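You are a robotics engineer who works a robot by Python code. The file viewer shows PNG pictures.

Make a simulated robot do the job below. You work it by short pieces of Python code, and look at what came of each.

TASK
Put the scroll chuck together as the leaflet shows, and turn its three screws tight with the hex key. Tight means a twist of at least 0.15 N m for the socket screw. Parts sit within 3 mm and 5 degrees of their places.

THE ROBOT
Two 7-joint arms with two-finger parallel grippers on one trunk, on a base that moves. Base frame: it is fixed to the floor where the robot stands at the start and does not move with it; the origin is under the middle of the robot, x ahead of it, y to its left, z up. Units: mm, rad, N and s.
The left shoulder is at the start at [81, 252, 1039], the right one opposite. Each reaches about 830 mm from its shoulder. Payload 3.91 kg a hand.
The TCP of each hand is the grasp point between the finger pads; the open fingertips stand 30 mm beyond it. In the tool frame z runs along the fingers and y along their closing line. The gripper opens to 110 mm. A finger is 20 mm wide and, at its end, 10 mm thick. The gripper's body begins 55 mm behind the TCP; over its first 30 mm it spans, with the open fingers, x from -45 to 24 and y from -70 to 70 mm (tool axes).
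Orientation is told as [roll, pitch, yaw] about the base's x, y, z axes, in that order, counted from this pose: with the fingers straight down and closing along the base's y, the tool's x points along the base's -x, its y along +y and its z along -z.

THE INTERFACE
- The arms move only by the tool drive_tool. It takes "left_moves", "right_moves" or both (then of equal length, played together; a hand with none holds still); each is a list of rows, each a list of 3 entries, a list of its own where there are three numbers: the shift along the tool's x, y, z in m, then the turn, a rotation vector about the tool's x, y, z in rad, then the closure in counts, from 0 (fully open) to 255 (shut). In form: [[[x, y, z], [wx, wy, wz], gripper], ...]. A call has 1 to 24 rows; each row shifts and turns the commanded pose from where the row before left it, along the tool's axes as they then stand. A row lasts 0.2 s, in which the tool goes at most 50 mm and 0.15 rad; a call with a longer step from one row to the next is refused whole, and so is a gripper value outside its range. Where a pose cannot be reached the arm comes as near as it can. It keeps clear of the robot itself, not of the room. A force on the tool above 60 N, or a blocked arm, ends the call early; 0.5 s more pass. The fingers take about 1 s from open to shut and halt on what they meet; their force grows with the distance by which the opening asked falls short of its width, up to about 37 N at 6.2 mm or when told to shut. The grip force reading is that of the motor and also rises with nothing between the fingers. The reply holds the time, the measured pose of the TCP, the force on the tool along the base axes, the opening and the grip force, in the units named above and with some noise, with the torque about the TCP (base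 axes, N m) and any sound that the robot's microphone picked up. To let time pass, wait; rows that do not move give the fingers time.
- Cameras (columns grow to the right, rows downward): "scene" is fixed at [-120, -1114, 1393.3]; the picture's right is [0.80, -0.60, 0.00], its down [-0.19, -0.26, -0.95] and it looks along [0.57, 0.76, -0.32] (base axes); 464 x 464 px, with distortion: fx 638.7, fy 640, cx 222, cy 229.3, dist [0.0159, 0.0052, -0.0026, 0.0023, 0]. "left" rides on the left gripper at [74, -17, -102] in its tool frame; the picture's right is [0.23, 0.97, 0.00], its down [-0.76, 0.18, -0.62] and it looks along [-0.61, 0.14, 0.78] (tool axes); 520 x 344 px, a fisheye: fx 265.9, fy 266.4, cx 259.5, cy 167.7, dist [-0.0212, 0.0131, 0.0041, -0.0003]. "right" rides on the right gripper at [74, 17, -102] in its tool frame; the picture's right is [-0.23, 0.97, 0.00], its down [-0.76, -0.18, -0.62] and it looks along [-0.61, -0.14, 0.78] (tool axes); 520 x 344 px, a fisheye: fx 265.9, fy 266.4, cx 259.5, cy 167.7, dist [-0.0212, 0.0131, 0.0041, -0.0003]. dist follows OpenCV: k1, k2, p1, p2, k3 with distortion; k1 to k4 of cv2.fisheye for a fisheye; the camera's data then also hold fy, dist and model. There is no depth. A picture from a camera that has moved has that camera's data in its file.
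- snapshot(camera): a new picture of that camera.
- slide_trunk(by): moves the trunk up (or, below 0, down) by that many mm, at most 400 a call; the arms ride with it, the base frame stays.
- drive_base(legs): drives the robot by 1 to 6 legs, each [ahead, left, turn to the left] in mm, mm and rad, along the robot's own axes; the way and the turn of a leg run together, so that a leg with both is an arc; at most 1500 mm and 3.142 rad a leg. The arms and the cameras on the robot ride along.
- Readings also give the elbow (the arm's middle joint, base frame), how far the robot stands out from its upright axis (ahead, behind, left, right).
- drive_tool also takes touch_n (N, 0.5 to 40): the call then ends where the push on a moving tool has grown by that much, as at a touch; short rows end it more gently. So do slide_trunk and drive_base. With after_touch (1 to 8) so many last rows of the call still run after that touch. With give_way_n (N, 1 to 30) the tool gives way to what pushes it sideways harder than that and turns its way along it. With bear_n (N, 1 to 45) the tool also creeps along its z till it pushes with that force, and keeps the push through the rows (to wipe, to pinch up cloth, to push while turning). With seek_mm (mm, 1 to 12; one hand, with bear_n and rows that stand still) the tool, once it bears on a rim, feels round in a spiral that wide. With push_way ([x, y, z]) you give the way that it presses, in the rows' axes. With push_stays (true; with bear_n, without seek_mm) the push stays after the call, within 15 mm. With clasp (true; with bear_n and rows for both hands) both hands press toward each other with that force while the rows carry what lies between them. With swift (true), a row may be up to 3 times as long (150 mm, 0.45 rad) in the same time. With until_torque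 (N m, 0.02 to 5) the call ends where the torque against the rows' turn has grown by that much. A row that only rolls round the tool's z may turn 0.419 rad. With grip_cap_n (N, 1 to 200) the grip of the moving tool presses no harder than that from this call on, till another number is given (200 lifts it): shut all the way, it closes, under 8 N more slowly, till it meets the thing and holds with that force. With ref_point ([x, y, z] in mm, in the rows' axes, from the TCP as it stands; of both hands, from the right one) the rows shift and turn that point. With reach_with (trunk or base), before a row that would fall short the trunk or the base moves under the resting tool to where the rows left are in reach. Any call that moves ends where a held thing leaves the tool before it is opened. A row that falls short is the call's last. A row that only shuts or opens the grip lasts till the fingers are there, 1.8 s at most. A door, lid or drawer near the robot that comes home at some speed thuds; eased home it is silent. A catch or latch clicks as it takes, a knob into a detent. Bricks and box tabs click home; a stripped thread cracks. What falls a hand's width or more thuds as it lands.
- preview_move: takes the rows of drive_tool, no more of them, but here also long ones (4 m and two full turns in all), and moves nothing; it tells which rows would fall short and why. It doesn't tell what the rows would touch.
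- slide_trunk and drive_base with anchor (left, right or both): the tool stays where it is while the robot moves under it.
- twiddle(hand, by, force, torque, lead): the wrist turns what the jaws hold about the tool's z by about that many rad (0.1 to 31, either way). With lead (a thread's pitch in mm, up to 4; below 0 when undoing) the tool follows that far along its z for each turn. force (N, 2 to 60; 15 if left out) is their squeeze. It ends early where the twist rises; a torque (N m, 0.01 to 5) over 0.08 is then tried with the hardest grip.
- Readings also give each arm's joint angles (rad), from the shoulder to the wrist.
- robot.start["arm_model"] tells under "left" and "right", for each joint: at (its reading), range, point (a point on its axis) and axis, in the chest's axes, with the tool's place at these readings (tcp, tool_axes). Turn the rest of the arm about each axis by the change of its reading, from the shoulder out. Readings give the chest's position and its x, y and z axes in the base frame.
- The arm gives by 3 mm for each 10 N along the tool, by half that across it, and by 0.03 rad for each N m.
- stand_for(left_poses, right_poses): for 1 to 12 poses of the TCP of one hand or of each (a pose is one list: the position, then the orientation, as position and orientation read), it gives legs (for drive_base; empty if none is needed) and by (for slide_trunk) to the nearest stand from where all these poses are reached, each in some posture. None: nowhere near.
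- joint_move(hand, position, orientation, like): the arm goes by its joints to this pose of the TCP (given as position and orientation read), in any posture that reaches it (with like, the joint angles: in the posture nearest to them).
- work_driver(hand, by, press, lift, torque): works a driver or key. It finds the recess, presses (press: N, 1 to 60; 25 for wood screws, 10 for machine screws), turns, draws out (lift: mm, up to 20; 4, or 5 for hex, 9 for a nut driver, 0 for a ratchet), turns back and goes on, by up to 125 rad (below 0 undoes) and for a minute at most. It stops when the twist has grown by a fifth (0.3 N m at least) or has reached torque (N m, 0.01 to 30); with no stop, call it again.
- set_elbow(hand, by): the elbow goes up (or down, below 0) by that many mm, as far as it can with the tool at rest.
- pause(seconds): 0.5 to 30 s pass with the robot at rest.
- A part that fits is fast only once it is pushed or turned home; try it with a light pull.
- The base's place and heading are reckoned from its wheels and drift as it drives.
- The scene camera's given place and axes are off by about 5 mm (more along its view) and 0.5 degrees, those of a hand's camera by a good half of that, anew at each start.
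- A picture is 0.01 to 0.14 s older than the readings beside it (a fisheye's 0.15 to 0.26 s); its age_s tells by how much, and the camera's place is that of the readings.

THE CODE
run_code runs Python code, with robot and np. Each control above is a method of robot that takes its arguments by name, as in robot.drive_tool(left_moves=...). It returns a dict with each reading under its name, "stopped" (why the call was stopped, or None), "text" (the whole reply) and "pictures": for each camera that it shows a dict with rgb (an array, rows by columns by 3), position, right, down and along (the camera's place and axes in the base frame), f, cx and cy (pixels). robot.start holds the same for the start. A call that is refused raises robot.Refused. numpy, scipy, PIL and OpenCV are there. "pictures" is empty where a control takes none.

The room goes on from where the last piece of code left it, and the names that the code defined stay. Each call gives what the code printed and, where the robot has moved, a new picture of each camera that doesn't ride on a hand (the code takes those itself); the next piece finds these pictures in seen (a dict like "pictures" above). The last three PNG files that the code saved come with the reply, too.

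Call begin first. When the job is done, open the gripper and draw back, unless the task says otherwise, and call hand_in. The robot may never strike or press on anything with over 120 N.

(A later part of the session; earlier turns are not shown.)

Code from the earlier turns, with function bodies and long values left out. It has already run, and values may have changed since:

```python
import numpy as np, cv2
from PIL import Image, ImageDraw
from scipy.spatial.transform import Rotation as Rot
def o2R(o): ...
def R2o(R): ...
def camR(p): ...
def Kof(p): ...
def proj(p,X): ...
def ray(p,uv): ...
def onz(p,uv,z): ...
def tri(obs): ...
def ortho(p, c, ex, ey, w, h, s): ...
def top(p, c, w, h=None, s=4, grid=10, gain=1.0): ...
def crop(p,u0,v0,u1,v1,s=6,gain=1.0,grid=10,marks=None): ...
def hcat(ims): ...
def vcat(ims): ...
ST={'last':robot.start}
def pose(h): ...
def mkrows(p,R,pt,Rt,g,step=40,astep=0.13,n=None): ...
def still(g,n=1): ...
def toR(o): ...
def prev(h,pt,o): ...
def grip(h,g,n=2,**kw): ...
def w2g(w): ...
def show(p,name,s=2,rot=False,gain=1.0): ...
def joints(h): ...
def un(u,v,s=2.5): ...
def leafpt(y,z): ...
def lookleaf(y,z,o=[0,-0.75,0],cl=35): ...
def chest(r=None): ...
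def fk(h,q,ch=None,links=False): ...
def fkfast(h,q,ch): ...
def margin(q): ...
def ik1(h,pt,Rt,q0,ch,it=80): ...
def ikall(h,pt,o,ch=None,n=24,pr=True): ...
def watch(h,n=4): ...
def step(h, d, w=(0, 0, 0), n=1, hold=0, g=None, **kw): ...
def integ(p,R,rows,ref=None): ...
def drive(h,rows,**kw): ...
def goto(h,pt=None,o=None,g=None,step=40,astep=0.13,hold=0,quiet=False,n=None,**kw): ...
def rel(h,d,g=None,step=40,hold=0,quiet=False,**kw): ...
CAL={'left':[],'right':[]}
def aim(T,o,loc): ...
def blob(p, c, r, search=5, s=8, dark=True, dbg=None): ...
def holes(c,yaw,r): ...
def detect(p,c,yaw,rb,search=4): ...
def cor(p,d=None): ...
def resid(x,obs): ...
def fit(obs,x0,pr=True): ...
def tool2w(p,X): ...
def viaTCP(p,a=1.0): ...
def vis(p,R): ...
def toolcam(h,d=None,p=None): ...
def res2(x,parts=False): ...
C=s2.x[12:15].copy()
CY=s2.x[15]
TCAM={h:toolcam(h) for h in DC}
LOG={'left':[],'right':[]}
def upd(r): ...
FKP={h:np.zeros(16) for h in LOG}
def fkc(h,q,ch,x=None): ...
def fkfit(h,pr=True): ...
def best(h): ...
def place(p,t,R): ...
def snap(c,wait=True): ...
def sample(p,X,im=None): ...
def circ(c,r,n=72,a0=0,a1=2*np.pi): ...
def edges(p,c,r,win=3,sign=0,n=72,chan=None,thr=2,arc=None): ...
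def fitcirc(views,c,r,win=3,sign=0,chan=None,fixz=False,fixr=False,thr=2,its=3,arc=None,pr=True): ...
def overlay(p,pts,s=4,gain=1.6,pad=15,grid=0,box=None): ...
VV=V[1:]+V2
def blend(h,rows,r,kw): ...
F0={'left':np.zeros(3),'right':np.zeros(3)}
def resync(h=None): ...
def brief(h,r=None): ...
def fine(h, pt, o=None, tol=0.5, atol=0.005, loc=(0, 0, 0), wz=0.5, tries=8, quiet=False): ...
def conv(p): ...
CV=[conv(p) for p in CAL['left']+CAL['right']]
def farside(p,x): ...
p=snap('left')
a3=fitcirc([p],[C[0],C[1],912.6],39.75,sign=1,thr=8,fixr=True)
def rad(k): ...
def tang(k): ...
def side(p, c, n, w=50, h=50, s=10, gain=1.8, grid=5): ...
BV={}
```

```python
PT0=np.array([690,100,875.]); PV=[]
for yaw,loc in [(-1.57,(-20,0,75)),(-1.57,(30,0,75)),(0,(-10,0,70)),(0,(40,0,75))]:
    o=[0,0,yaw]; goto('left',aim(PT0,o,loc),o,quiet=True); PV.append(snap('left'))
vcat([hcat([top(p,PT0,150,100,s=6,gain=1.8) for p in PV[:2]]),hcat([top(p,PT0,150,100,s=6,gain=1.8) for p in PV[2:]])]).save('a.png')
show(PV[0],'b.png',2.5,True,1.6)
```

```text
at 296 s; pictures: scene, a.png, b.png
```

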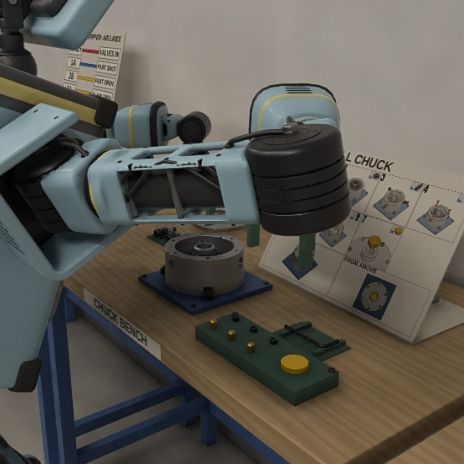

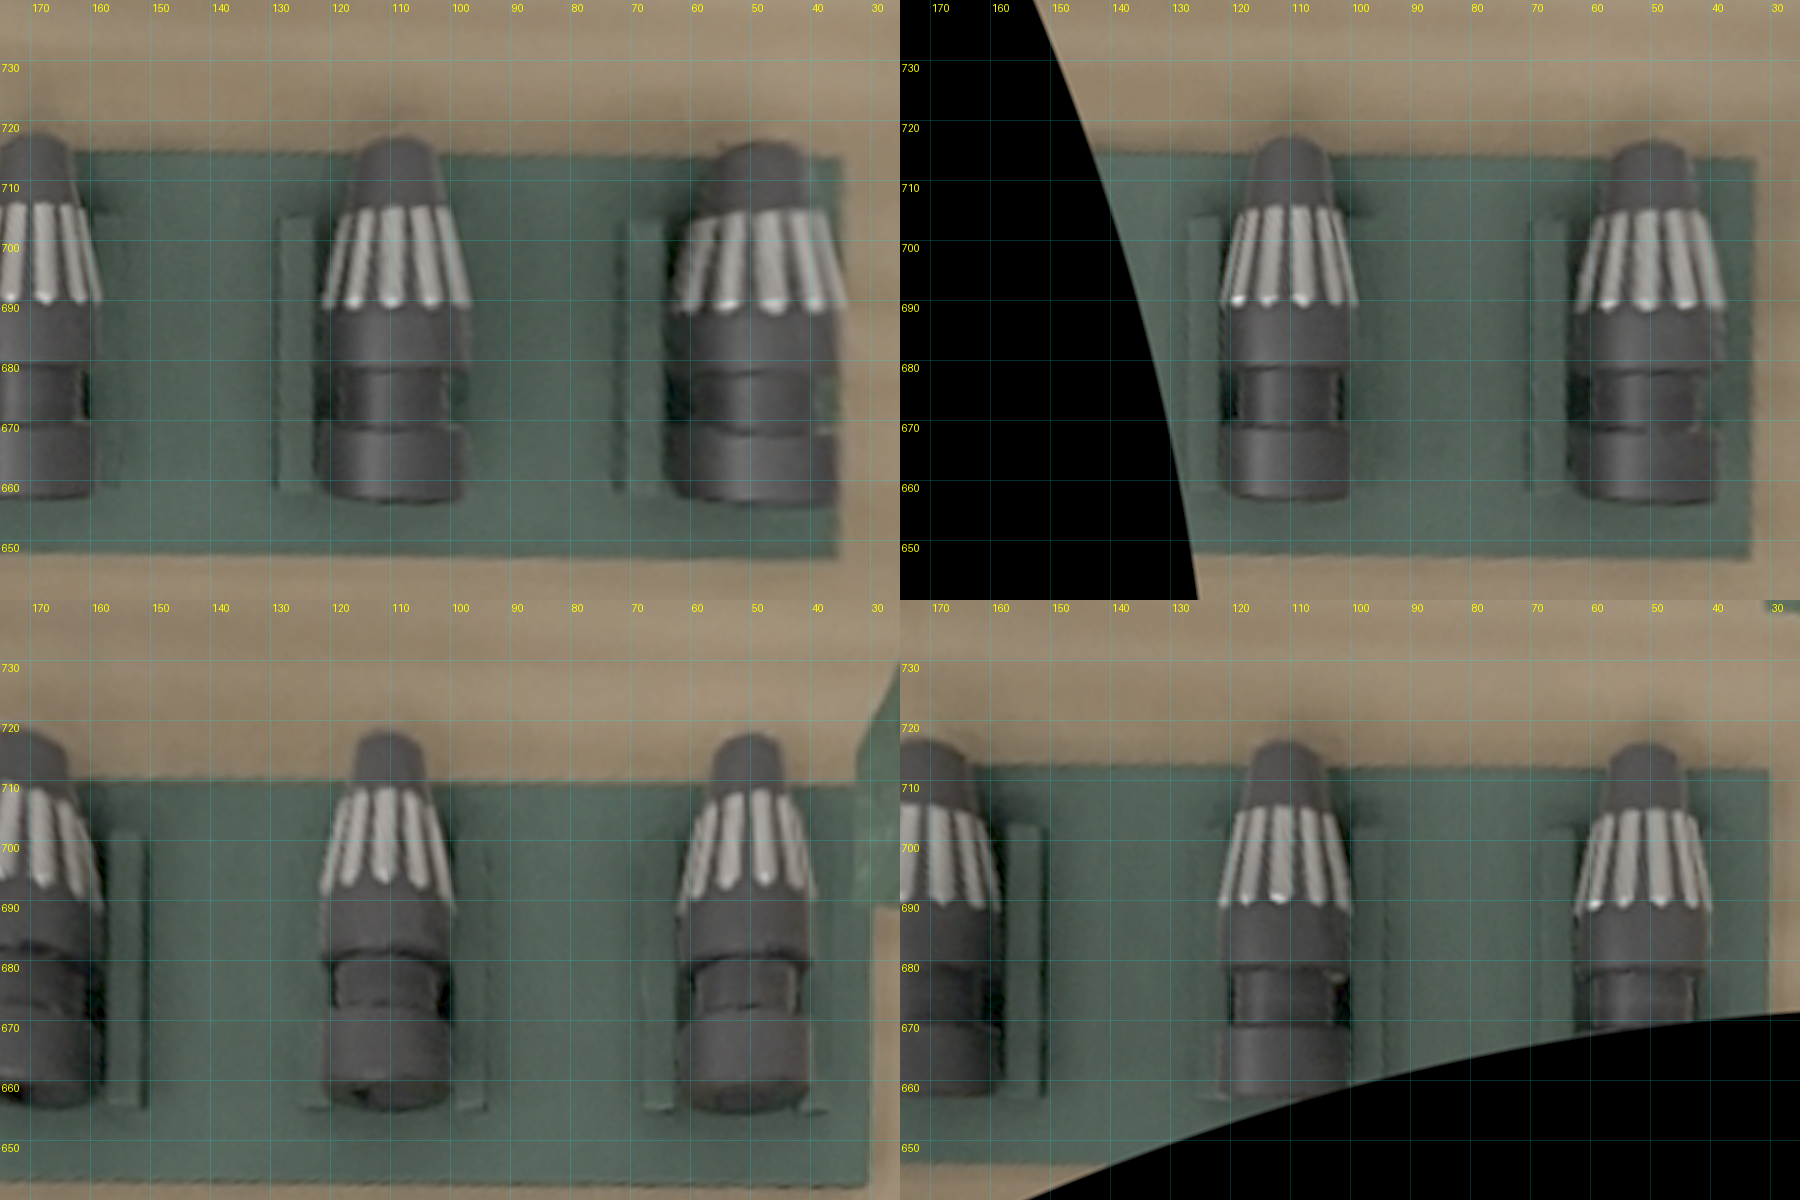

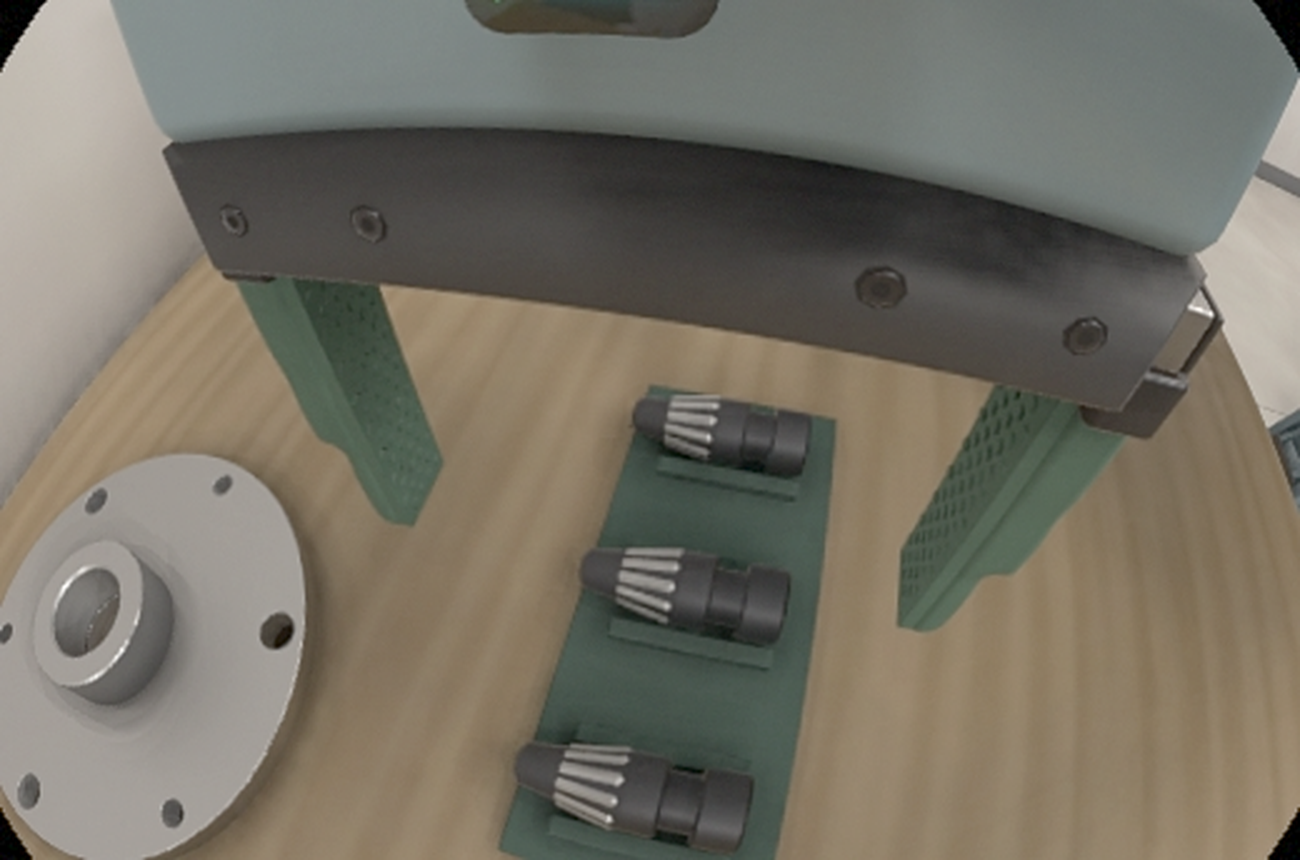

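```python
# profile: distance from the head end, radius
PROF=[(0,10.4),(12,10.4),(12.01,8),(22,8),(22.01,10.4),(33,10.4),(48.5,7.2),(58,5.2)]
def sil(p,h0,ax,prof):
    out=[]
    for s,r in prof:
        c=h0+ax*s; v=c-p['position']; n=np.cross(ax,v); n/=np.linalg.norm(n); v2=v-ax*(v@ax); D=np.linalg.norm(v2); v2/=D
        for sg in(1,-1): out.append(c+r*(sg*n*np.sqrt(1-(r/D)**2)-v2*r/D))
    return np.array(out)
def ring(c,ax,r,n=36):
    u=np.cross(ax,[0.01,0.02,1]) if abs(ax[2])<0.9 else np.cross(ax,[1,0,0]); u/=np.linalg.norm(u); v=np.cross(ax,u); a=np.linspace(0,2*np.pi,n,endpoint=False)
    return c+r*(np.cos(a)[:,None]*u+np.sin(a)[:,None]*v)
ax=np.array([np.cos(CY),np.sin(CY),0])
ims=[]
for p in (PV[0],PV[1],PV[2]):
    row=[]
    for y,x in ((171.4,657.8),(111.4,657.3),(51.4,656.8)):
        h0=np.array([x,y,876.]); row.append(overlay(p,[sil(p,h0,ax,PROF),ring(h0,ax,10.4),ring(h0+22*ax,ax,10.4),h0+60*ax],s=5.5,gain=2,pad=12))
    ims.append(hcat(row))
vcat(ims).save('a.png')
```

```text
at 296 s; pictures: a.png
```

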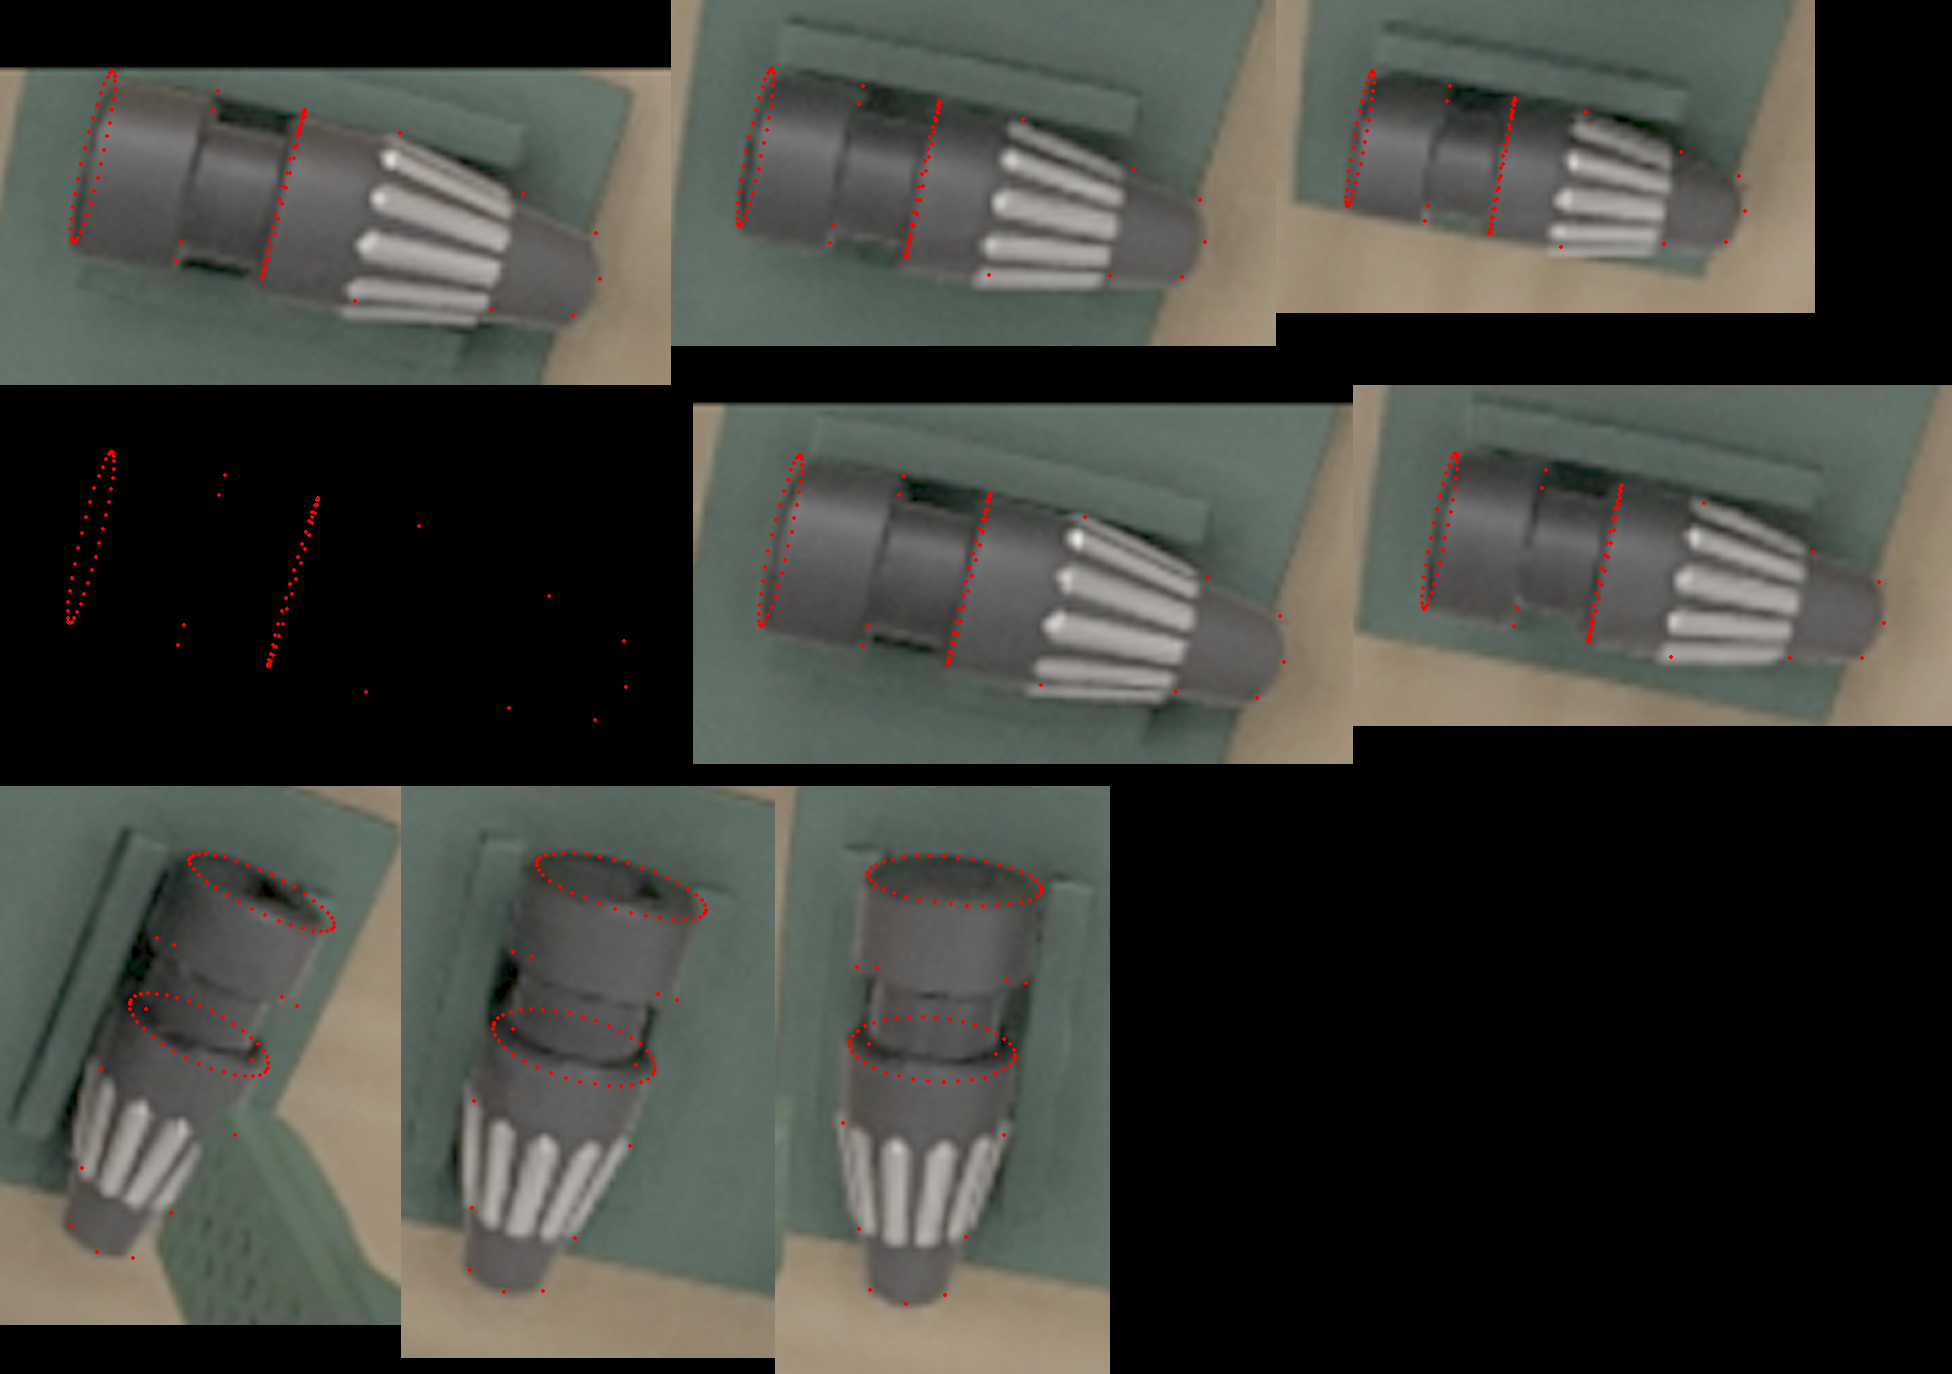

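```python
fkfit('left')
PIN={0:np.array([656.4,50.9,876.]),1:np.array([656.9,110.8,876.]),2:np.array([657.4,170.8,876.])}
def pin_overlay(p,h0,ax,s=6): return overlay(p,[sil(p,h0,ax,PROF),ring(h0,ax,10.4),ring(h0+22*ax,ax,10.4),h0+60*ax],s=s,gain=2,pad=25)
def pre_pinion(i):
    o=[0,0,CY]; T=PIN[i]+[0.5,0,26.2]
    goto('left',T+[0,0,40],o,g=w2g(36),quiet=True,hold=2); p1=snap('left')
    fine('left',T+[0,0,22],o)
    goto('left',T,o,step=5,touch_n=5,quiet=True); fine('left',T,o); brief('left'); p2=snap('left')
    hcat([pin_overlay(p,PIN[i],ax) for p in (p1,p2)]).save('a.png')
pre_pinion(0)
```

```text
left 27 [-0.16 -0.51  0.14 -1.06 -0.11  0.26 -0.45 -0.09  0.27  0.1   0.49  0.11 -0.12 -0.04  0.67  0.42] res [0.95 0.76 0.88 1.17 1.22 1.38]
fine 1 err [ 0.01  0.47 -0.16] ang [3.68 0.45 2.51]
fine 1 err [-0.11 -0.08  0.14] ang [3.23 1.08 2.74]
left t 301.5 pos [657.   51.  902.1] ori [-0.003 -0.001 -0.011] F [-0.1, 0.0, -0.2] T [0.0, -0.02, 0.04] w 35.7 gf 0.0 stop None
at 302 s; pictures: scene, a.png
```

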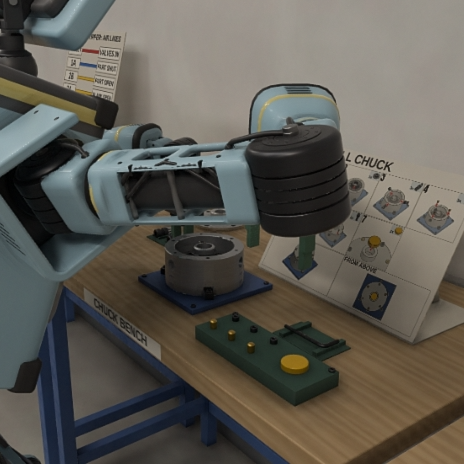

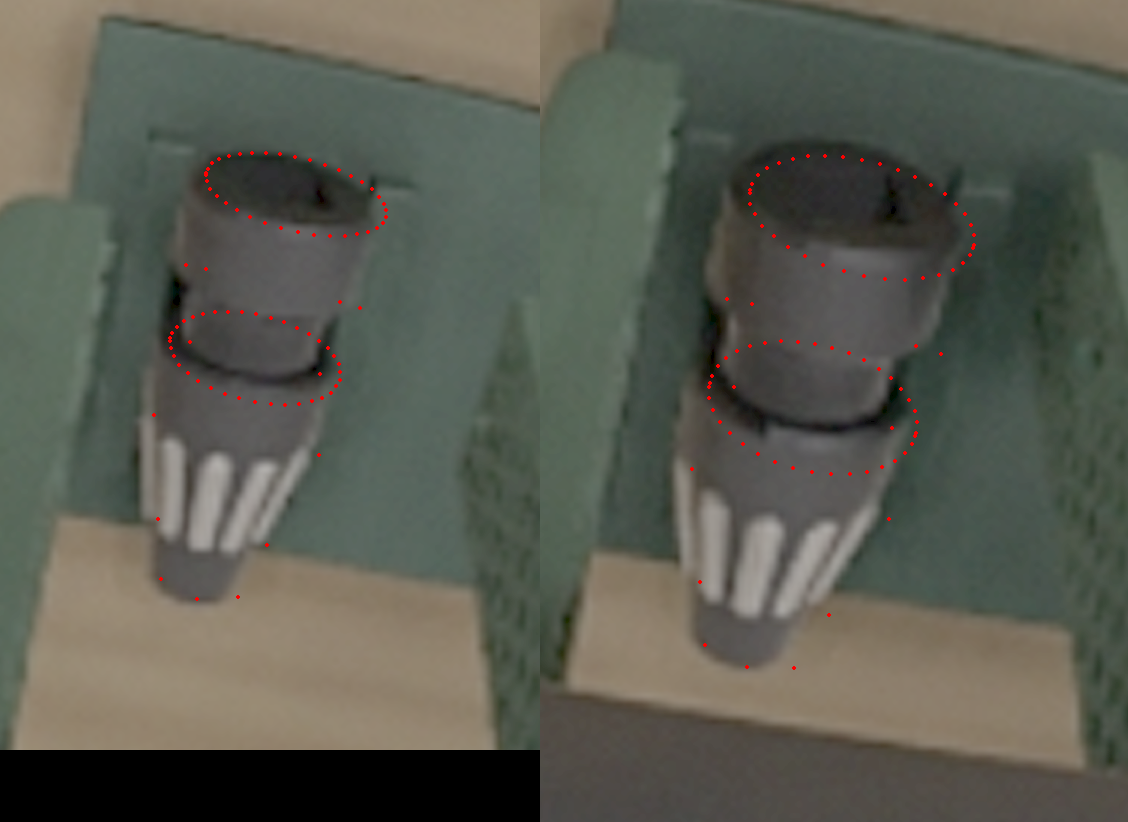

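```python
for l in LOG['left']:
    p,R=fkc('left',l[0],l[1]); print(l[2].round(),(l[2]-p).round(1),(cv2.Rodrigues(l[3]@R.T)[0].ravel()*1000).round(1),l[4],l[1][0])
p=snap('left'); print(p['tcp'][0],p['raw'][0],p['raw'][2][0])
```

```text
[ 560.  202. 1028.] [0.5 1.9 0.2] [ 0.1 -0.5  1.5] [ 0.4  0.2 -0.7] [ 187.2 -101.3 1188. ]
[494. 317. 995.] [-0.6 -0.4  0.3] [-1.4 -2.7 -2.5] [ 0.2 -0.8 -0.3] [ 186.7 -101.7 1188. ]
[508. 317. 950.] [-0.4  0.7  1.1] [ 0.4 -1.  -1.5] [ 0.5  0.5 -0.5] [ 186.8 -101.8 1188. ]
[517. 328. 951.] [-0.7  0.3  1. ] [-2.5 -1.1  2.7] [0.4 0.5 0. ] [ 187.  -101.7 1188. ]
[482. 354. 954.] [0.5 0.4 0.6] [ 0.6  1.1 -0.1] [ 0.1 -0.4 -0.1] [ 186.7 -101.7 1188. ]
[480. 289. 950.] [-1.4  0.7 -0.7] [1.5 1.7 1.1] [ 0.2 -1.   0.4] [ 187.1 -101.8 1188. ]
[467. 270. 949.] [-0.6  0.5 -0.6] [ 0.2 -0.4 -1.8] [ 0.1 -0.7  0.3] [ 186.9 -101.7 1188. ]
[488. 271. 946.] [ 0.6 -1.   1.5] [-1.1  0.4 -1.4] [ 0.2 -0.5 -0.4] [ 185.7 -100.6 1187.8]
[489. 270. 935.] [ 0.2 -0.2  0.2] [ 0.5  0.1 -0.9] [ 1.2 -0.1 -0.4] [ 186.9 -101.8 1188.6]
[486. 271. 935.] [ 0.1  0.3 -0.2] [-0.5  1.8  1.8] [ 0.7 -0.3 -0.4] [ 186.7 -101.8 1188.6]
[488. 270. 934.] [ 1.1 -0.7 -0.6] [-1.   0.3  0.5] [-0.2 -0.7 -0.1] [ 186.8 -101.8 1188.6]
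[487. 271. 907.] [-0.9  1.1  0.2] [-0.3  1.5  2.2] [-0.3  0.2  0.2] [ 186.9 -101.8 1188.6]
[487. 271. 906.] [ 0.1  0.9 -0. ] [0.8 0.4 1. ] [ 0.2 -1.3  1.2] [ 186.8 -101.8 1188.6]
[488. 270. 905.] [ 1.2 -0.8  0.5] [-1.5  1.1  0.8] [ 0.  -0.3  0.7] [ 186.8 -101.8 1188.6]
[486. 272. 918.] [-1.   0.6 -1.1] [-0.3  2.5  2. ] [-0.1  1.1 -9.9] [ 187.3 -101.3 1188.6]
[488. 272. 979.] [0.3 0.3 0.3] [0.8 0.1 1.8] [ -0.5  -0.3 -10.4] [ 187.3 -101.4 1188.6]
[ 498.  259. 1033.] [-0.7 -0.5 -0.9] [ 1.3 -1.5  1.1] [  0.9  -0.3 -10.4] [ 187.3 -101.3 1188.6]
[ 589. -129. 1032.] [ 0.7 -0.3 -1. ] [ 0.9 -1.5  0. ] [ -0.8   0.8 -10.8] [ 186.9 -100.9 1189.1]
[ 588. -128. 1000.] [ 0.4  0.1 -0.6] [ 1.8 -1.7  4.1] [  0.4  -0.4 -10.7] [ 187.8 -100.8 1188.2]
[ 588. -130. 1000.] [-0.9 -0.8 -0.3] [-0.4 -0.1 -0. ] [  0.    0.6 -11. ] [ 188.1 -100.7 1188.2]
[ 588. -132. 1000.] [-0.6 -0.3 -0.1] [ 1.8 -0.   3. ] [-0.8  0.4 -9.5] [ 188.1 -100.7 1188.2]
[ 588. -130.  999.] [-1.7 -0.3 -0.6] [-0.5  1.5 -0.1] [ 0.9 -0.3 -9.5] [ 188.1 -100.7 1188.2]
[ 589. -130. 1001.] [-0.2  0.7  0.6] [-0.3 -0.4  1.9] [  0.3   0.5 -10.2] [ 188.1 -100.7 1188.2]
[ 590. -130.  997.] [ 0.4 -1.6 -0.2] [-1.7  0.4  0.8] [ -0.5   0.1 -10.5] [ 188.1 -100.6 1188.2]
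[ 589. -130.  998.] [ 0.6 -0.   0.5] [ 0.5 -1.3  3.8] [  0.6  -0.4 -10.4] [ 188.1 -100.6 1188.2]
[ 588. -130.  998.] [-0.9 -0.6  0. ] [ 0.5 -2.2  0.8] [-0.6  0.1 -9.8] [ 188.1 -100.6 1188.2]
[ 588. -131.  974.] [-0.5 -1.  -0.6] [-0.2 -2.8  2.9] [ -1.2  -0.3 -10.3] [ 188.  -100.6 1188.2]
[ 588. -130.  945.] [-1.3 -1.3 -0.3] [0.8 0.8 3. ] [-0.1 -0.5 -9.1] [ 187.7 -100.6 1188.7]
[ 588. -130. 1003.] [0.8 0.4 0.9] [ 3.1 -0.2 -0. ] [-0.6  0.7  0.5] [ 186.9 -101.1 1189.2]
[ 579. -130. 1028.] [ 1.7 -0.4 -0.1] [0.6 1.4 0.7] [ 0.2 -0.2  0. ] [ 186.5 -101.1 1189.2]
[ 578. -130. 1026.] [-0.5 -0.3 -0.7] [-0.4  0.6  0.8] [-0.5  0.1 -0.3] [ 186.8 -101.1 1189.2]
[ 473. -129. 1005.] [ 0.2  0.3 -0.9] [-1.2 -1.6 -0.4] [ 0.3 -0.8 -0.1] [ 187.  -101.1 1189.6]
[ 472. -131.  947.] [ 0.2 -0.4  0.1] [-2.  -2.8 -1. ] [-0.1  0.   0. ] [ 186.8 -101.1 1189.6]
[ 472. -128. 1007.] [-0.8  0.2  0.3] [ 0.8 -1.9  0.2] [-0.1  0.3 -0.9] [ 187.7 -101.2 1189.2]
[ 648.  -31. 1010.] [-0.2 -0.1 -2.4] [-1.6 -0.1 -1.6] [ 0.7  0.2 -0.2] [ 186.2 -101.3 1190.3]
[648. -29. 948.] [ 1.   0.6 -1.3] [ 0.4 -1.1  1.6] [-0.1 -0.3  0.3] [ 186.2 -101.3 1190.3]
[ 647.  -31. 1009.] [ 1.3 -0.3 -0.9] [-1.1 -1.3  0.2] [-0.4 -0.2 -0.1] [ 186.1 -101.5 1190.3]
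[691. 121. 949.] [-2.6 -0.7 -0.4] [ 0.2 -0.3 -1.7] [-0.3  0.3  0.2] [ 187.3 -101.5 1191. ]
[691.  65. 948.] [ 0.2 -1.9 -1.1] [-0.6  0.2 -2.2] [ 0.2  0.8 -0.7] [ 187.5 -100.8 1188.5]
[678. 100. 946.] [-1.5 -0.8  0.8] [0.9 0.5 0.3] [-0.6 -0.5  0.6] [ 187.4 -100.7 1188.2]
[727.  99. 948.] [-1.  -0.1  1.3] [-0.9  0.4 -1. ] [-0.2 -0.4  0.5] [ 187.4 -100.9 1188.5]
[656.  50. 944.] [ 0.8 -0.   1.7] [-1.5 -1.5  2.9] [-0.7 -0.7  0.2] [ 187.3 -100.8 1188.5]
[655.  49. 923.] [-1.2 -0.6  0.4] [ 0.  -2.8 -0.6] [-0.8  0.2  0.2] [ 187.2 -101.2 1187. ]
[658.  51. 925.] [1.  1.  1.3] [ 0.8 -3.2  1.3] [ 0.2  0.2 -0.2] [ 187.2 -101.2 1187. ]
[659.  51. 901.] [1.2 1.5 1.4] [ 0.1 -1.9  1.9] [ 0.  -0.3  0.4] [ 187.3 -101.2 1187. ]
[658.  50. 903.] [ 0.2 -0.6  2.1] [ 0.7 -0.8 -0.3] [0.3 0.  0.4] [ 187.2 -101.2 1187. ]
[657.  51. 903.] [-0.1  0.4  1.3] [ 0.2 -2.4  1.6] [-0.1  0.  -0.2] [ 187.2 -101.2 1187. ]
[657.    50.88 902.33] [656.92  50.32 903.73] [656.9  51.4 903. ]
at 303 s; pictures: scene
```

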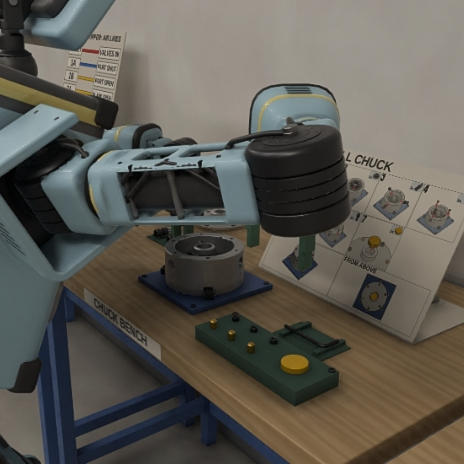

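```python
def meanch(chs):
    return np.mean([c[0] for c in chs],0),Rot.from_matrix([c[1] for c in chs]).mean().as_matrix()
allch=[l[1] for h in LOG for l in LOG[h]]; MC=meanch(allch); print(MC[0],np.std([c[0] for c in allch],0),np.std([Rot.from_matrix(c[1]@MC[1].T).as_rotvec()*1000 for c in allch],0))
keep={h:list(LOG[h]) for h in LOG}
for name,fn in dict(raw=lambda c:c,pos=lambda c:(MC[0],c[1]),rot=lambda c:(c[0],MC[1]),both=lambda c:MC).items():
    LOG['left']=[(l[0],fn(l[1]))+tuple(l[2:]) for l in keep['left']]; FKP['left']=np.zeros(16); print(name); fkfit('left')
LOG['left']=keep['left']
```

```text
[ 187.16 -101.21 1188.27] [0.59 0.37 1.07] [0.13 1.84 0.03]
raw
left 33 [ 0.63 -0.41  0.1  -1.06  0.09 -0.06 -0.38 -0.17  0.24  0.07  0.44  0.11 -0.11  0.17  0.56  0.38] res [0.93 0.78 0.98 1.12 1.35 1.42]
pos
left 33 [ 0.63  0.39 -0.05 -0.23  0.18  0.09 -0.33 -0.49  0.    0.07  0.21  0.12 -0.22  0.16  0.52  0.37] res [0.82 0.71 0.8  1.12 1.35 1.43]
rot
left 33 [ 1.52 -0.3  -0.02 -1.07  0.09 -0.18 -0.42 -0.24  0.21  0.05  0.41  0.06 -0.13  0.31  0.58  0.44] res [0.88 0.78 1.05 1.14 1.57 1.43]
both
left 33 [ 1.28  0.61 -0.3  -0.17  0.02  0.2  -0.42 -0.49 -0.06  0.1   0.18  0.11 -0.25  0.27  0.49  0.41] res [0.75 0.71 1.13 1.13 1.57 1.44]
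at 303 s; pictures: none, as the robot has not moved
```

```python
CHH=[l[1][0] for l in LOG['left']]
def rawchest(r=None):
    r=r or ST['last']; return np.array(r['chest position'],float),np.array(r['chest axes'],float).T
def chest(r=None):
    p,R=rawchest(r)
    if np.linalg.norm(p-np.mean(CHH[-30:],0))>4.5: CHH.clear(); CHH.append(p)
    if np.linalg.norm(p-CHH[-1])>0.35: CHH.append(p)
    m=np.mean(CHH[-30:],0); return m+0.25*(p-m),R
for h in LOG: LOG[h]=[(l[0],(MC[0]+0.25*(l[1][0]-MC[0]),l[1][1]))+tuple(l[2:]) for l in LOG[h] if np.linalg.norm(l[1][0]-MC[0])<6]
fkfit('left'); fkfit('right')
def best(h):
    r=ST['last']; p,R=fkc(h,r[h+'_joint angles'],chest()); pm,Rm=pose(h)
    return p+0.3*(pm-p),Rot.from_rotvec(0.3*Rot.from_matrix(Rm@R.T).as_rotvec()).as_matrix()@R
step('left',(-0.5,-1.2,-0.8),hold=1); brief('left')
grip('left',255,n=2)
p=snap('left'); t,R=p['tcp']; HT=np.array([0.5,0,26.3]); pin_overlay(p,t+R@HT,-R[:,0]).save('a.png'); PG0=p
```

```text
left 33 [ 0.65  0.23 -0.01 -0.38  0.18  0.05 -0.32 -0.39  0.05  0.07  0.28  0.13 -0.19  0.17  0.54  0.37] res [0.83 0.72 0.72 1.12 1.35 1.43]
right 27 [-0.63 -1.21  0.73 -0.98  1.28 -0.36 -0.15 -0.11 -0.13 -0.07  0.16 -0.13  0.05  0.43  0.68 -0.25] res [0.79 0.5  0.99 0.62 1.   1.1 ]
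left t 303.0 pos [656.9  50.6 902.3] ori [-0.003 -0.    -0.01 ] F [-0.4, 0.1, -0.1] T [-0.02, 0.0, -0.03] w 35.7 gf 0.0 stop None
left t 303.8 pos [657.   50.2 902.4] ori [ 0.003 -0.006 -0.01 ] F [0.06, -0.1, -0.13] T [0.02, 0.03, 0.01] w 20.9 gf 36.8 stop None
at 304 s; pictures: scene, a.png
```

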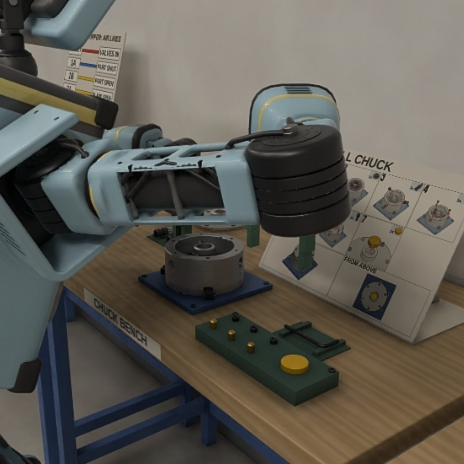

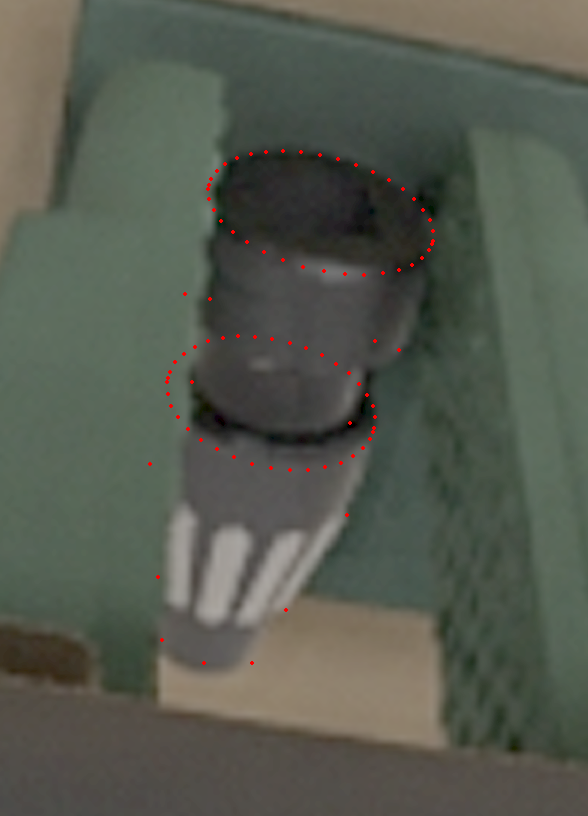

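```python
rel('left',[0,0,15],step=5,quiet=True); rel('left',[0,0,100],step=30,hold=2)
BZ=924.7
def bore(k,r): X=C+r*rad(k); X[2]=BZ; return X
def borepose(k,r,yaw):  # head end at radius r
    return aim(bore(k,r),[0,0,yaw],HT)
goto('left',borepose(3,150,CY)+[0,0,70],[0,0,CY],step=35,quiet=True)
goto('left',borepose(3,150,CY),[0,0,CY],step=20,quiet=True)
fine('left',bore(3,144),[0,0,CY],loc=HT,wz=1)
p=snap('left'); t,R=p['tcp']
hcat([pin_overlay(PG0,PG0['tcp'][0]+PG0['tcp'][1]@HT,-PG0['tcp'][1][:,0]),overlay(p,[sil(p,t+R@HT,-R[:,0],PROF),ring(t+R@HT,R[:,0],10.4),ring(bore(3,79.5),rad(3),11)],s=6,gain=2,pad=25)]).save('a.png'); brief('left'); joints('left')
```

```text
left t 306.6 pos [ 656.3   47.4 1017.3] ori [ 0.003 -0.007 -0.011] F [-0.46, 0.2, -0.61] T [0.03, 0.01, 0.01] w 20.9 gf 36.7 stop None
fine 7 err [-0.13  0.26  0.01] ang [-0.54 -2.64 -3.75]
left t 315.5 pos [ 445.7 -128.6  951. ] ori [ 0.     0.003 -0.005] F [-0.1, -0.29, -1.31] T [0.01, 0.03, 0.0] w 20.9 gf 36.6 stop None
left [1.815, 0.14, -1.593, 2.103, 1.433, -1.604, 1.962] elbow [535.4, 168.4, 1135.0] trunk [-441.0, 74.0]
at 316 s; pictures: scene, a.png
```

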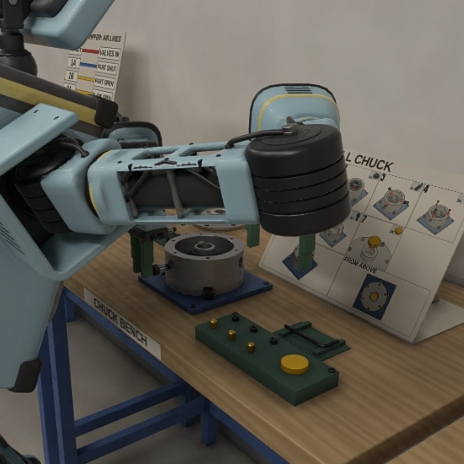

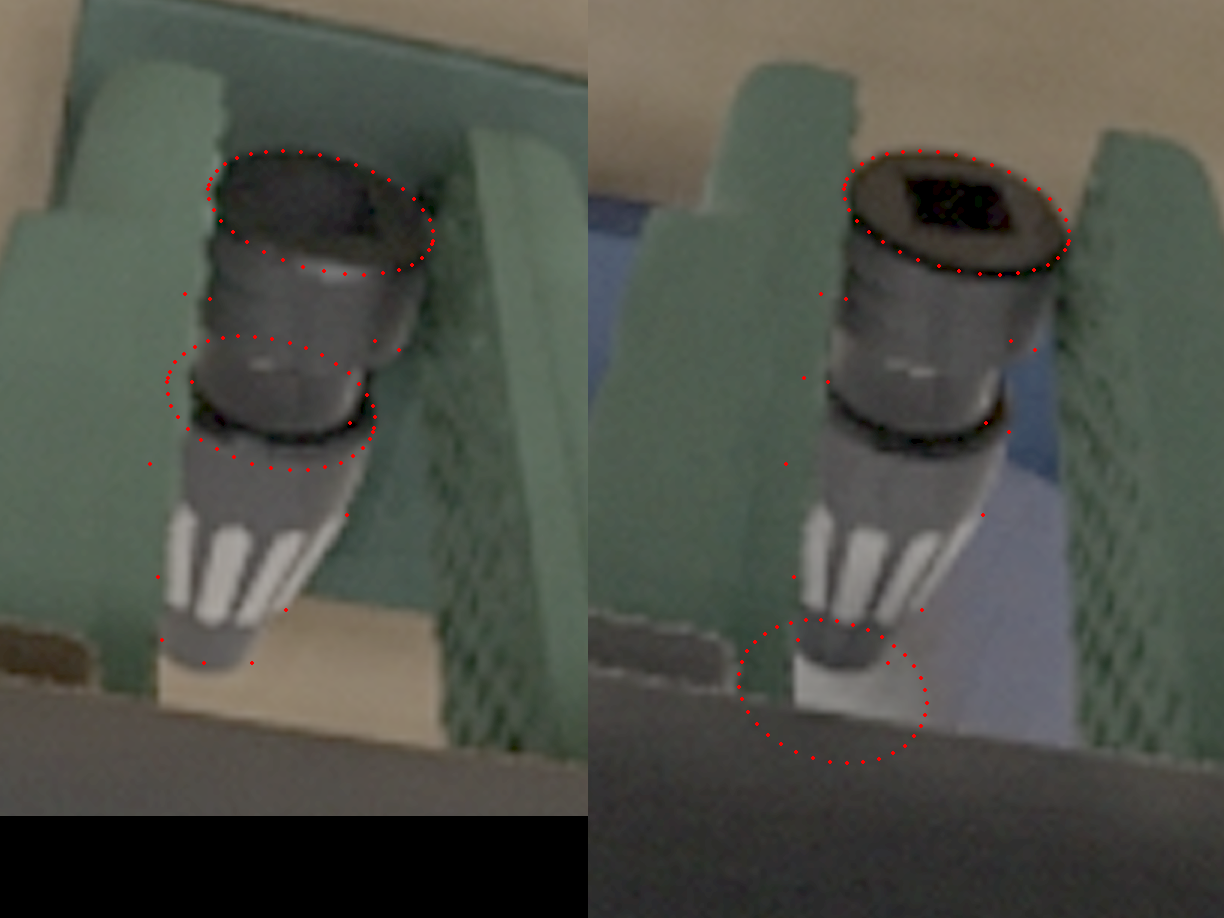

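```python
def force(h): r=ST['last']; return np.array(r.get(h+'_mean force',r[h+'_wrist_force']))
def feed(h,d,dist,st=3,fmax=8,f0=None,comp=(0.13,0.13,0.25),cb=None,dead=0.8):
    d=np.array(d,float); f0=force(h) if f0 is None else f0; done=0; corr=np.zeros(3)
    while done<dist-1e-6:
        s=min(st,dist-done); r=step(h,d*s+corr,hold=2); done+=s
        F=force(h)-f0; fa=-F@d; Fl=F+fa*d; Fl=np.sign(Fl)*np.maximum(np.abs(Fl)-dead,0); corr=np.clip(Fl*np.array(comp),-1,1); corr-=d*(corr@d)
        print('  %.1f'%done,best(h)[0].round(1),'F',F.round(1),'ax %.1f'%fa,r[h+'_torque'],cb() if cb else '')
        if fa>fmax or r['stopped'] or np.linalg.norm(F)>25: print('halt',r['stopped']); return False
    return True
def headr():
    t,R=best('left'); X=t+R@HT; return 'r %.1f z %.1f'%(np.linalg.norm((X-C)[:2]),X[2])
f0=force('left'); feed('left',-rad(3),20,st=10,f0=f0,cb=headr) and feed('left',-rad(3),33,st=3,f0=f0,cb=headr)
p=snap('left'); t,R=p['tcp']; pin_overlay(p,t+R@HT,-R[:,0]).save('a.png')
```

```text
10.0 [ 455.  -128.2  950.8] F [0.5 0.2 0.1] ax -0.5 [-0.04, 0.0, 0.0] r 134.6 z 924.5
  20.0 [ 466.6 -128.7  951.2] F [0.5 0.2 0. ] ax -0.5 [0.0, 0.04, -0.01] r 123.0 z 924.9
  3.0 [ 469.5 -127.7  951.1] F [ 0.2  0.7 -0.1] ax -0.2 [0.0, -0.01, 0.01] r 120.0 z 924.8
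  6.0 [ 472.1 -128.9  950.8] F [0.4 0.3 0.6] ax -0.4 [-0.04, 0.03, -0.02] r 117.4 z 924.5
  9.0 [ 475.4 -128.3  950.3] F [0.1 0.2 1. ] ax -0.1 [0.0, 0.01, -0.02] r 114.1 z 924.0
  12.0 [ 478.2 -128.4  951.3] F [0.3 0.3 0.4] ax -0.3 [0.04, 0.06, 0.0] r 111.3 z 925.0
  15.0 [ 480.1 -128.8  951.4] F [-1.6  0.6  4. ] ax 1.7 [0.01, 0.01, -0.01] r 109.4 z 925.1
  18.0 [ 483.5 -128.8  951.2] F [ 0.6 -0.2  1.4] ax -0.6 [-0.01, -0.02, -0.01] r 106.0 z 924.9
  21.0 [ 487.2 -128.9  951.6] F [-0.5 -1.3  1.5] ax 0.5 [-0.05, 0.05, -0.02] r 102.4 z 925.3
  24.0 [ 490.4 -128.9  951.3] F [ 0.1 -0.   0.2] ax -0.1 [-0.01, 0.03, -0.02] r 99.2 z 925.0
  27.0 [ 492.6 -129.4  951.8] F [-0.  -0.   1.7] ax 0.0 [0.03, -0.01, 0.02] r 96.9 z 925.5
  30.0 [ 495.4 -128.9  951.6] F [0.1 0.2 0.2] ax -0.1 [0.03, 0.0, -0.01] r 94.2 z 925.3
  33.0 [ 499.2 -128.9  951.6] F [0.3 0.1 0.4] ax -0.3 [-0.02, 0.04, 0.02] r 90.3 z 925.3
at 325 s; pictures: scene, a.png
```

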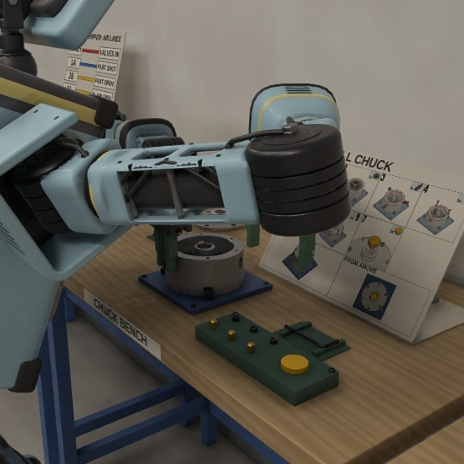

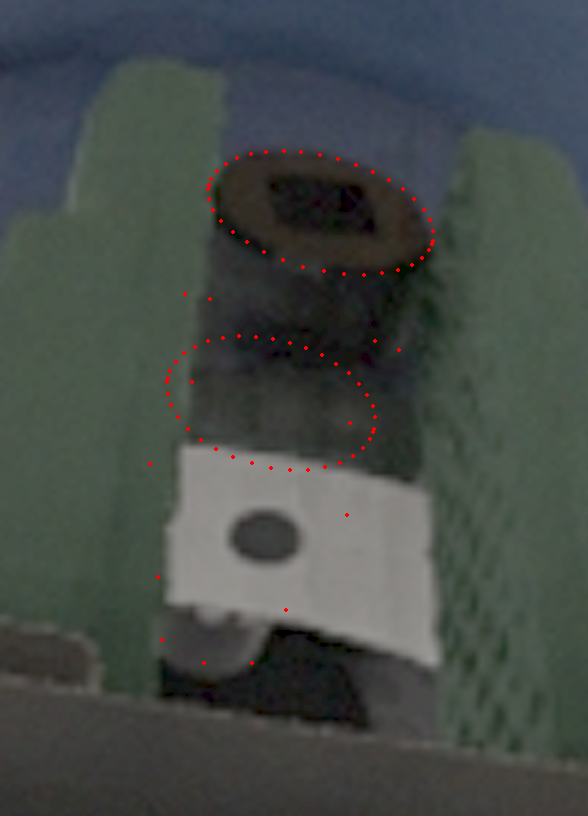

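```python
def fingr():
    t,R=best('left'); X=t+R@[-10,0,26]; return 'finger r %.1f z %.1f'%(np.linalg.norm((X-C)[:2]),X[2])
def pushhome(k,yaw,rmin=85.5):
    drive('left',still(w2g(34),2)); step('left',rad(k)*26,n=2); drive('left',still(255,1))
    fine('left',bore(k,95),[0,0,yaw],loc=(-10,0,24.5),tol=0.7,quiet=True)
    upd(robot.pause(seconds=0.5)); feed('left',-rad(k),95-rmin,st=1,fmax=4,cb=fingr,comp=(0,0,0))
pushhome(3,CY)
```

```text
1.0 [ 484.9 -129.2  949.4] F [-0.1  0.6 -0.1] ax 0.1 [0.01, -0.02, 0.0] finger r 94.1 z 923.4
  2.0 [ 486.6 -129.4  949.6] F [-0.7  0.8 -0. ] ax 0.7 [0.01, -0.01, -0.04] finger r 92.4 z 923.6
  3.0 [ 486.9 -129.3  950. ] F [-0.2  0.   0.4] ax 0.3 [0.0, 0.01, 0.02] finger r 92.2 z 924.0
  4.0 [ 488.7 -128.7  949.5] F [-0.1  0.4 -0.5] ax 0.1 [-0.03, 0.0, -0.03] finger r 90.3 z 923.5
  5.0 [ 489.5 -128.1  949.6] F [-0.5 -0.1  0.1] ax 0.5 [0.0, 0.01, -0.01] finger r 89.6 z 923.6
  6.0 [ 490.1 -129.2  949.7] F [-1.   0.4 -0.1] ax 1.0 [0.03, 0.02, 0.03] finger r 88.9 z 923.7
  7.0 [ 491.5 -129.6  949.7] F [-0.6  0.5  0.2] ax 0.6 [0.01, 0.0, 0.02] finger r 87.5 z 923.7
  8.0 [ 491.6 -129.1  950.9] F [-0.7  0.4 -0. ] ax 0.7 [-0.03, 0.01, -0.01] finger r 87.4 z 924.9
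  9.0 [ 493.1 -128.9  949.7] F [-0.6  0.   0.3] ax 0.6 [-0.02, 0.02, -0.07] finger r 85.9 z 923.7
  9.5 [ 493.3 -129.6  950.9] F [-2.3 -0.2 -0.1] ax 2.3 [-0.02, 0.09, -0.02] finger r 85.7 z 924.9
at 336 s; pictures: scene
```

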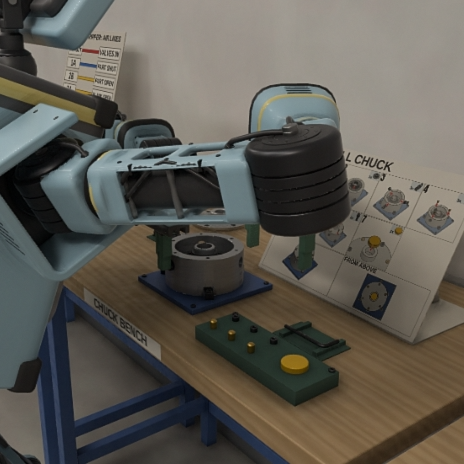

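```python
step('left',rad(3)*12,n=2); rel('left',[0,0,50],quiet=True,step=25); drive('left',still(0,1))
def above(h,X,yaw,hh=45,off=60,pit=0):
    # puts the camera nearly over X
    o=[0,pit,yaw]; goto(h,aim(X,o,(off,-17 if h=='left' else 17,hh)),o,quiet=True); return snap(h)
HK=holes(C,CY,70)
p=above('left',HK[3],CY,50,45); A2=p
o=[0,0.25,CY]; R=o2R(o); goto('left',HK[3]+[0,0,165]-R@TCAM['left']['position'],o,quiet=True); p2=snap('left'); brief('left')
hcat([overlay(p2,[ring(bore(3,86),rad(3),10.4),sil(p2,bore(3,86),-rad(3),PROF),bore(3,26),ring(HK[3],np.array([0,0,1.]),3.3)],s=7,gain=2,pad=25),top(p2,np.r_[HK[3][:2],932.7],24,s=25,grid=2,gain=2.2)]).save('a.png')
```

```text
left t 341.9 pos [ 563.1 -114.3 1000.2] ori [-0.004  0.248 -0.014] F [0.22, -0.16, -0.1] T [-0.02, 0.01, 0.0] w 109.7 gf 0.2 stop None
at 342 s; pictures: scene, a.png
```

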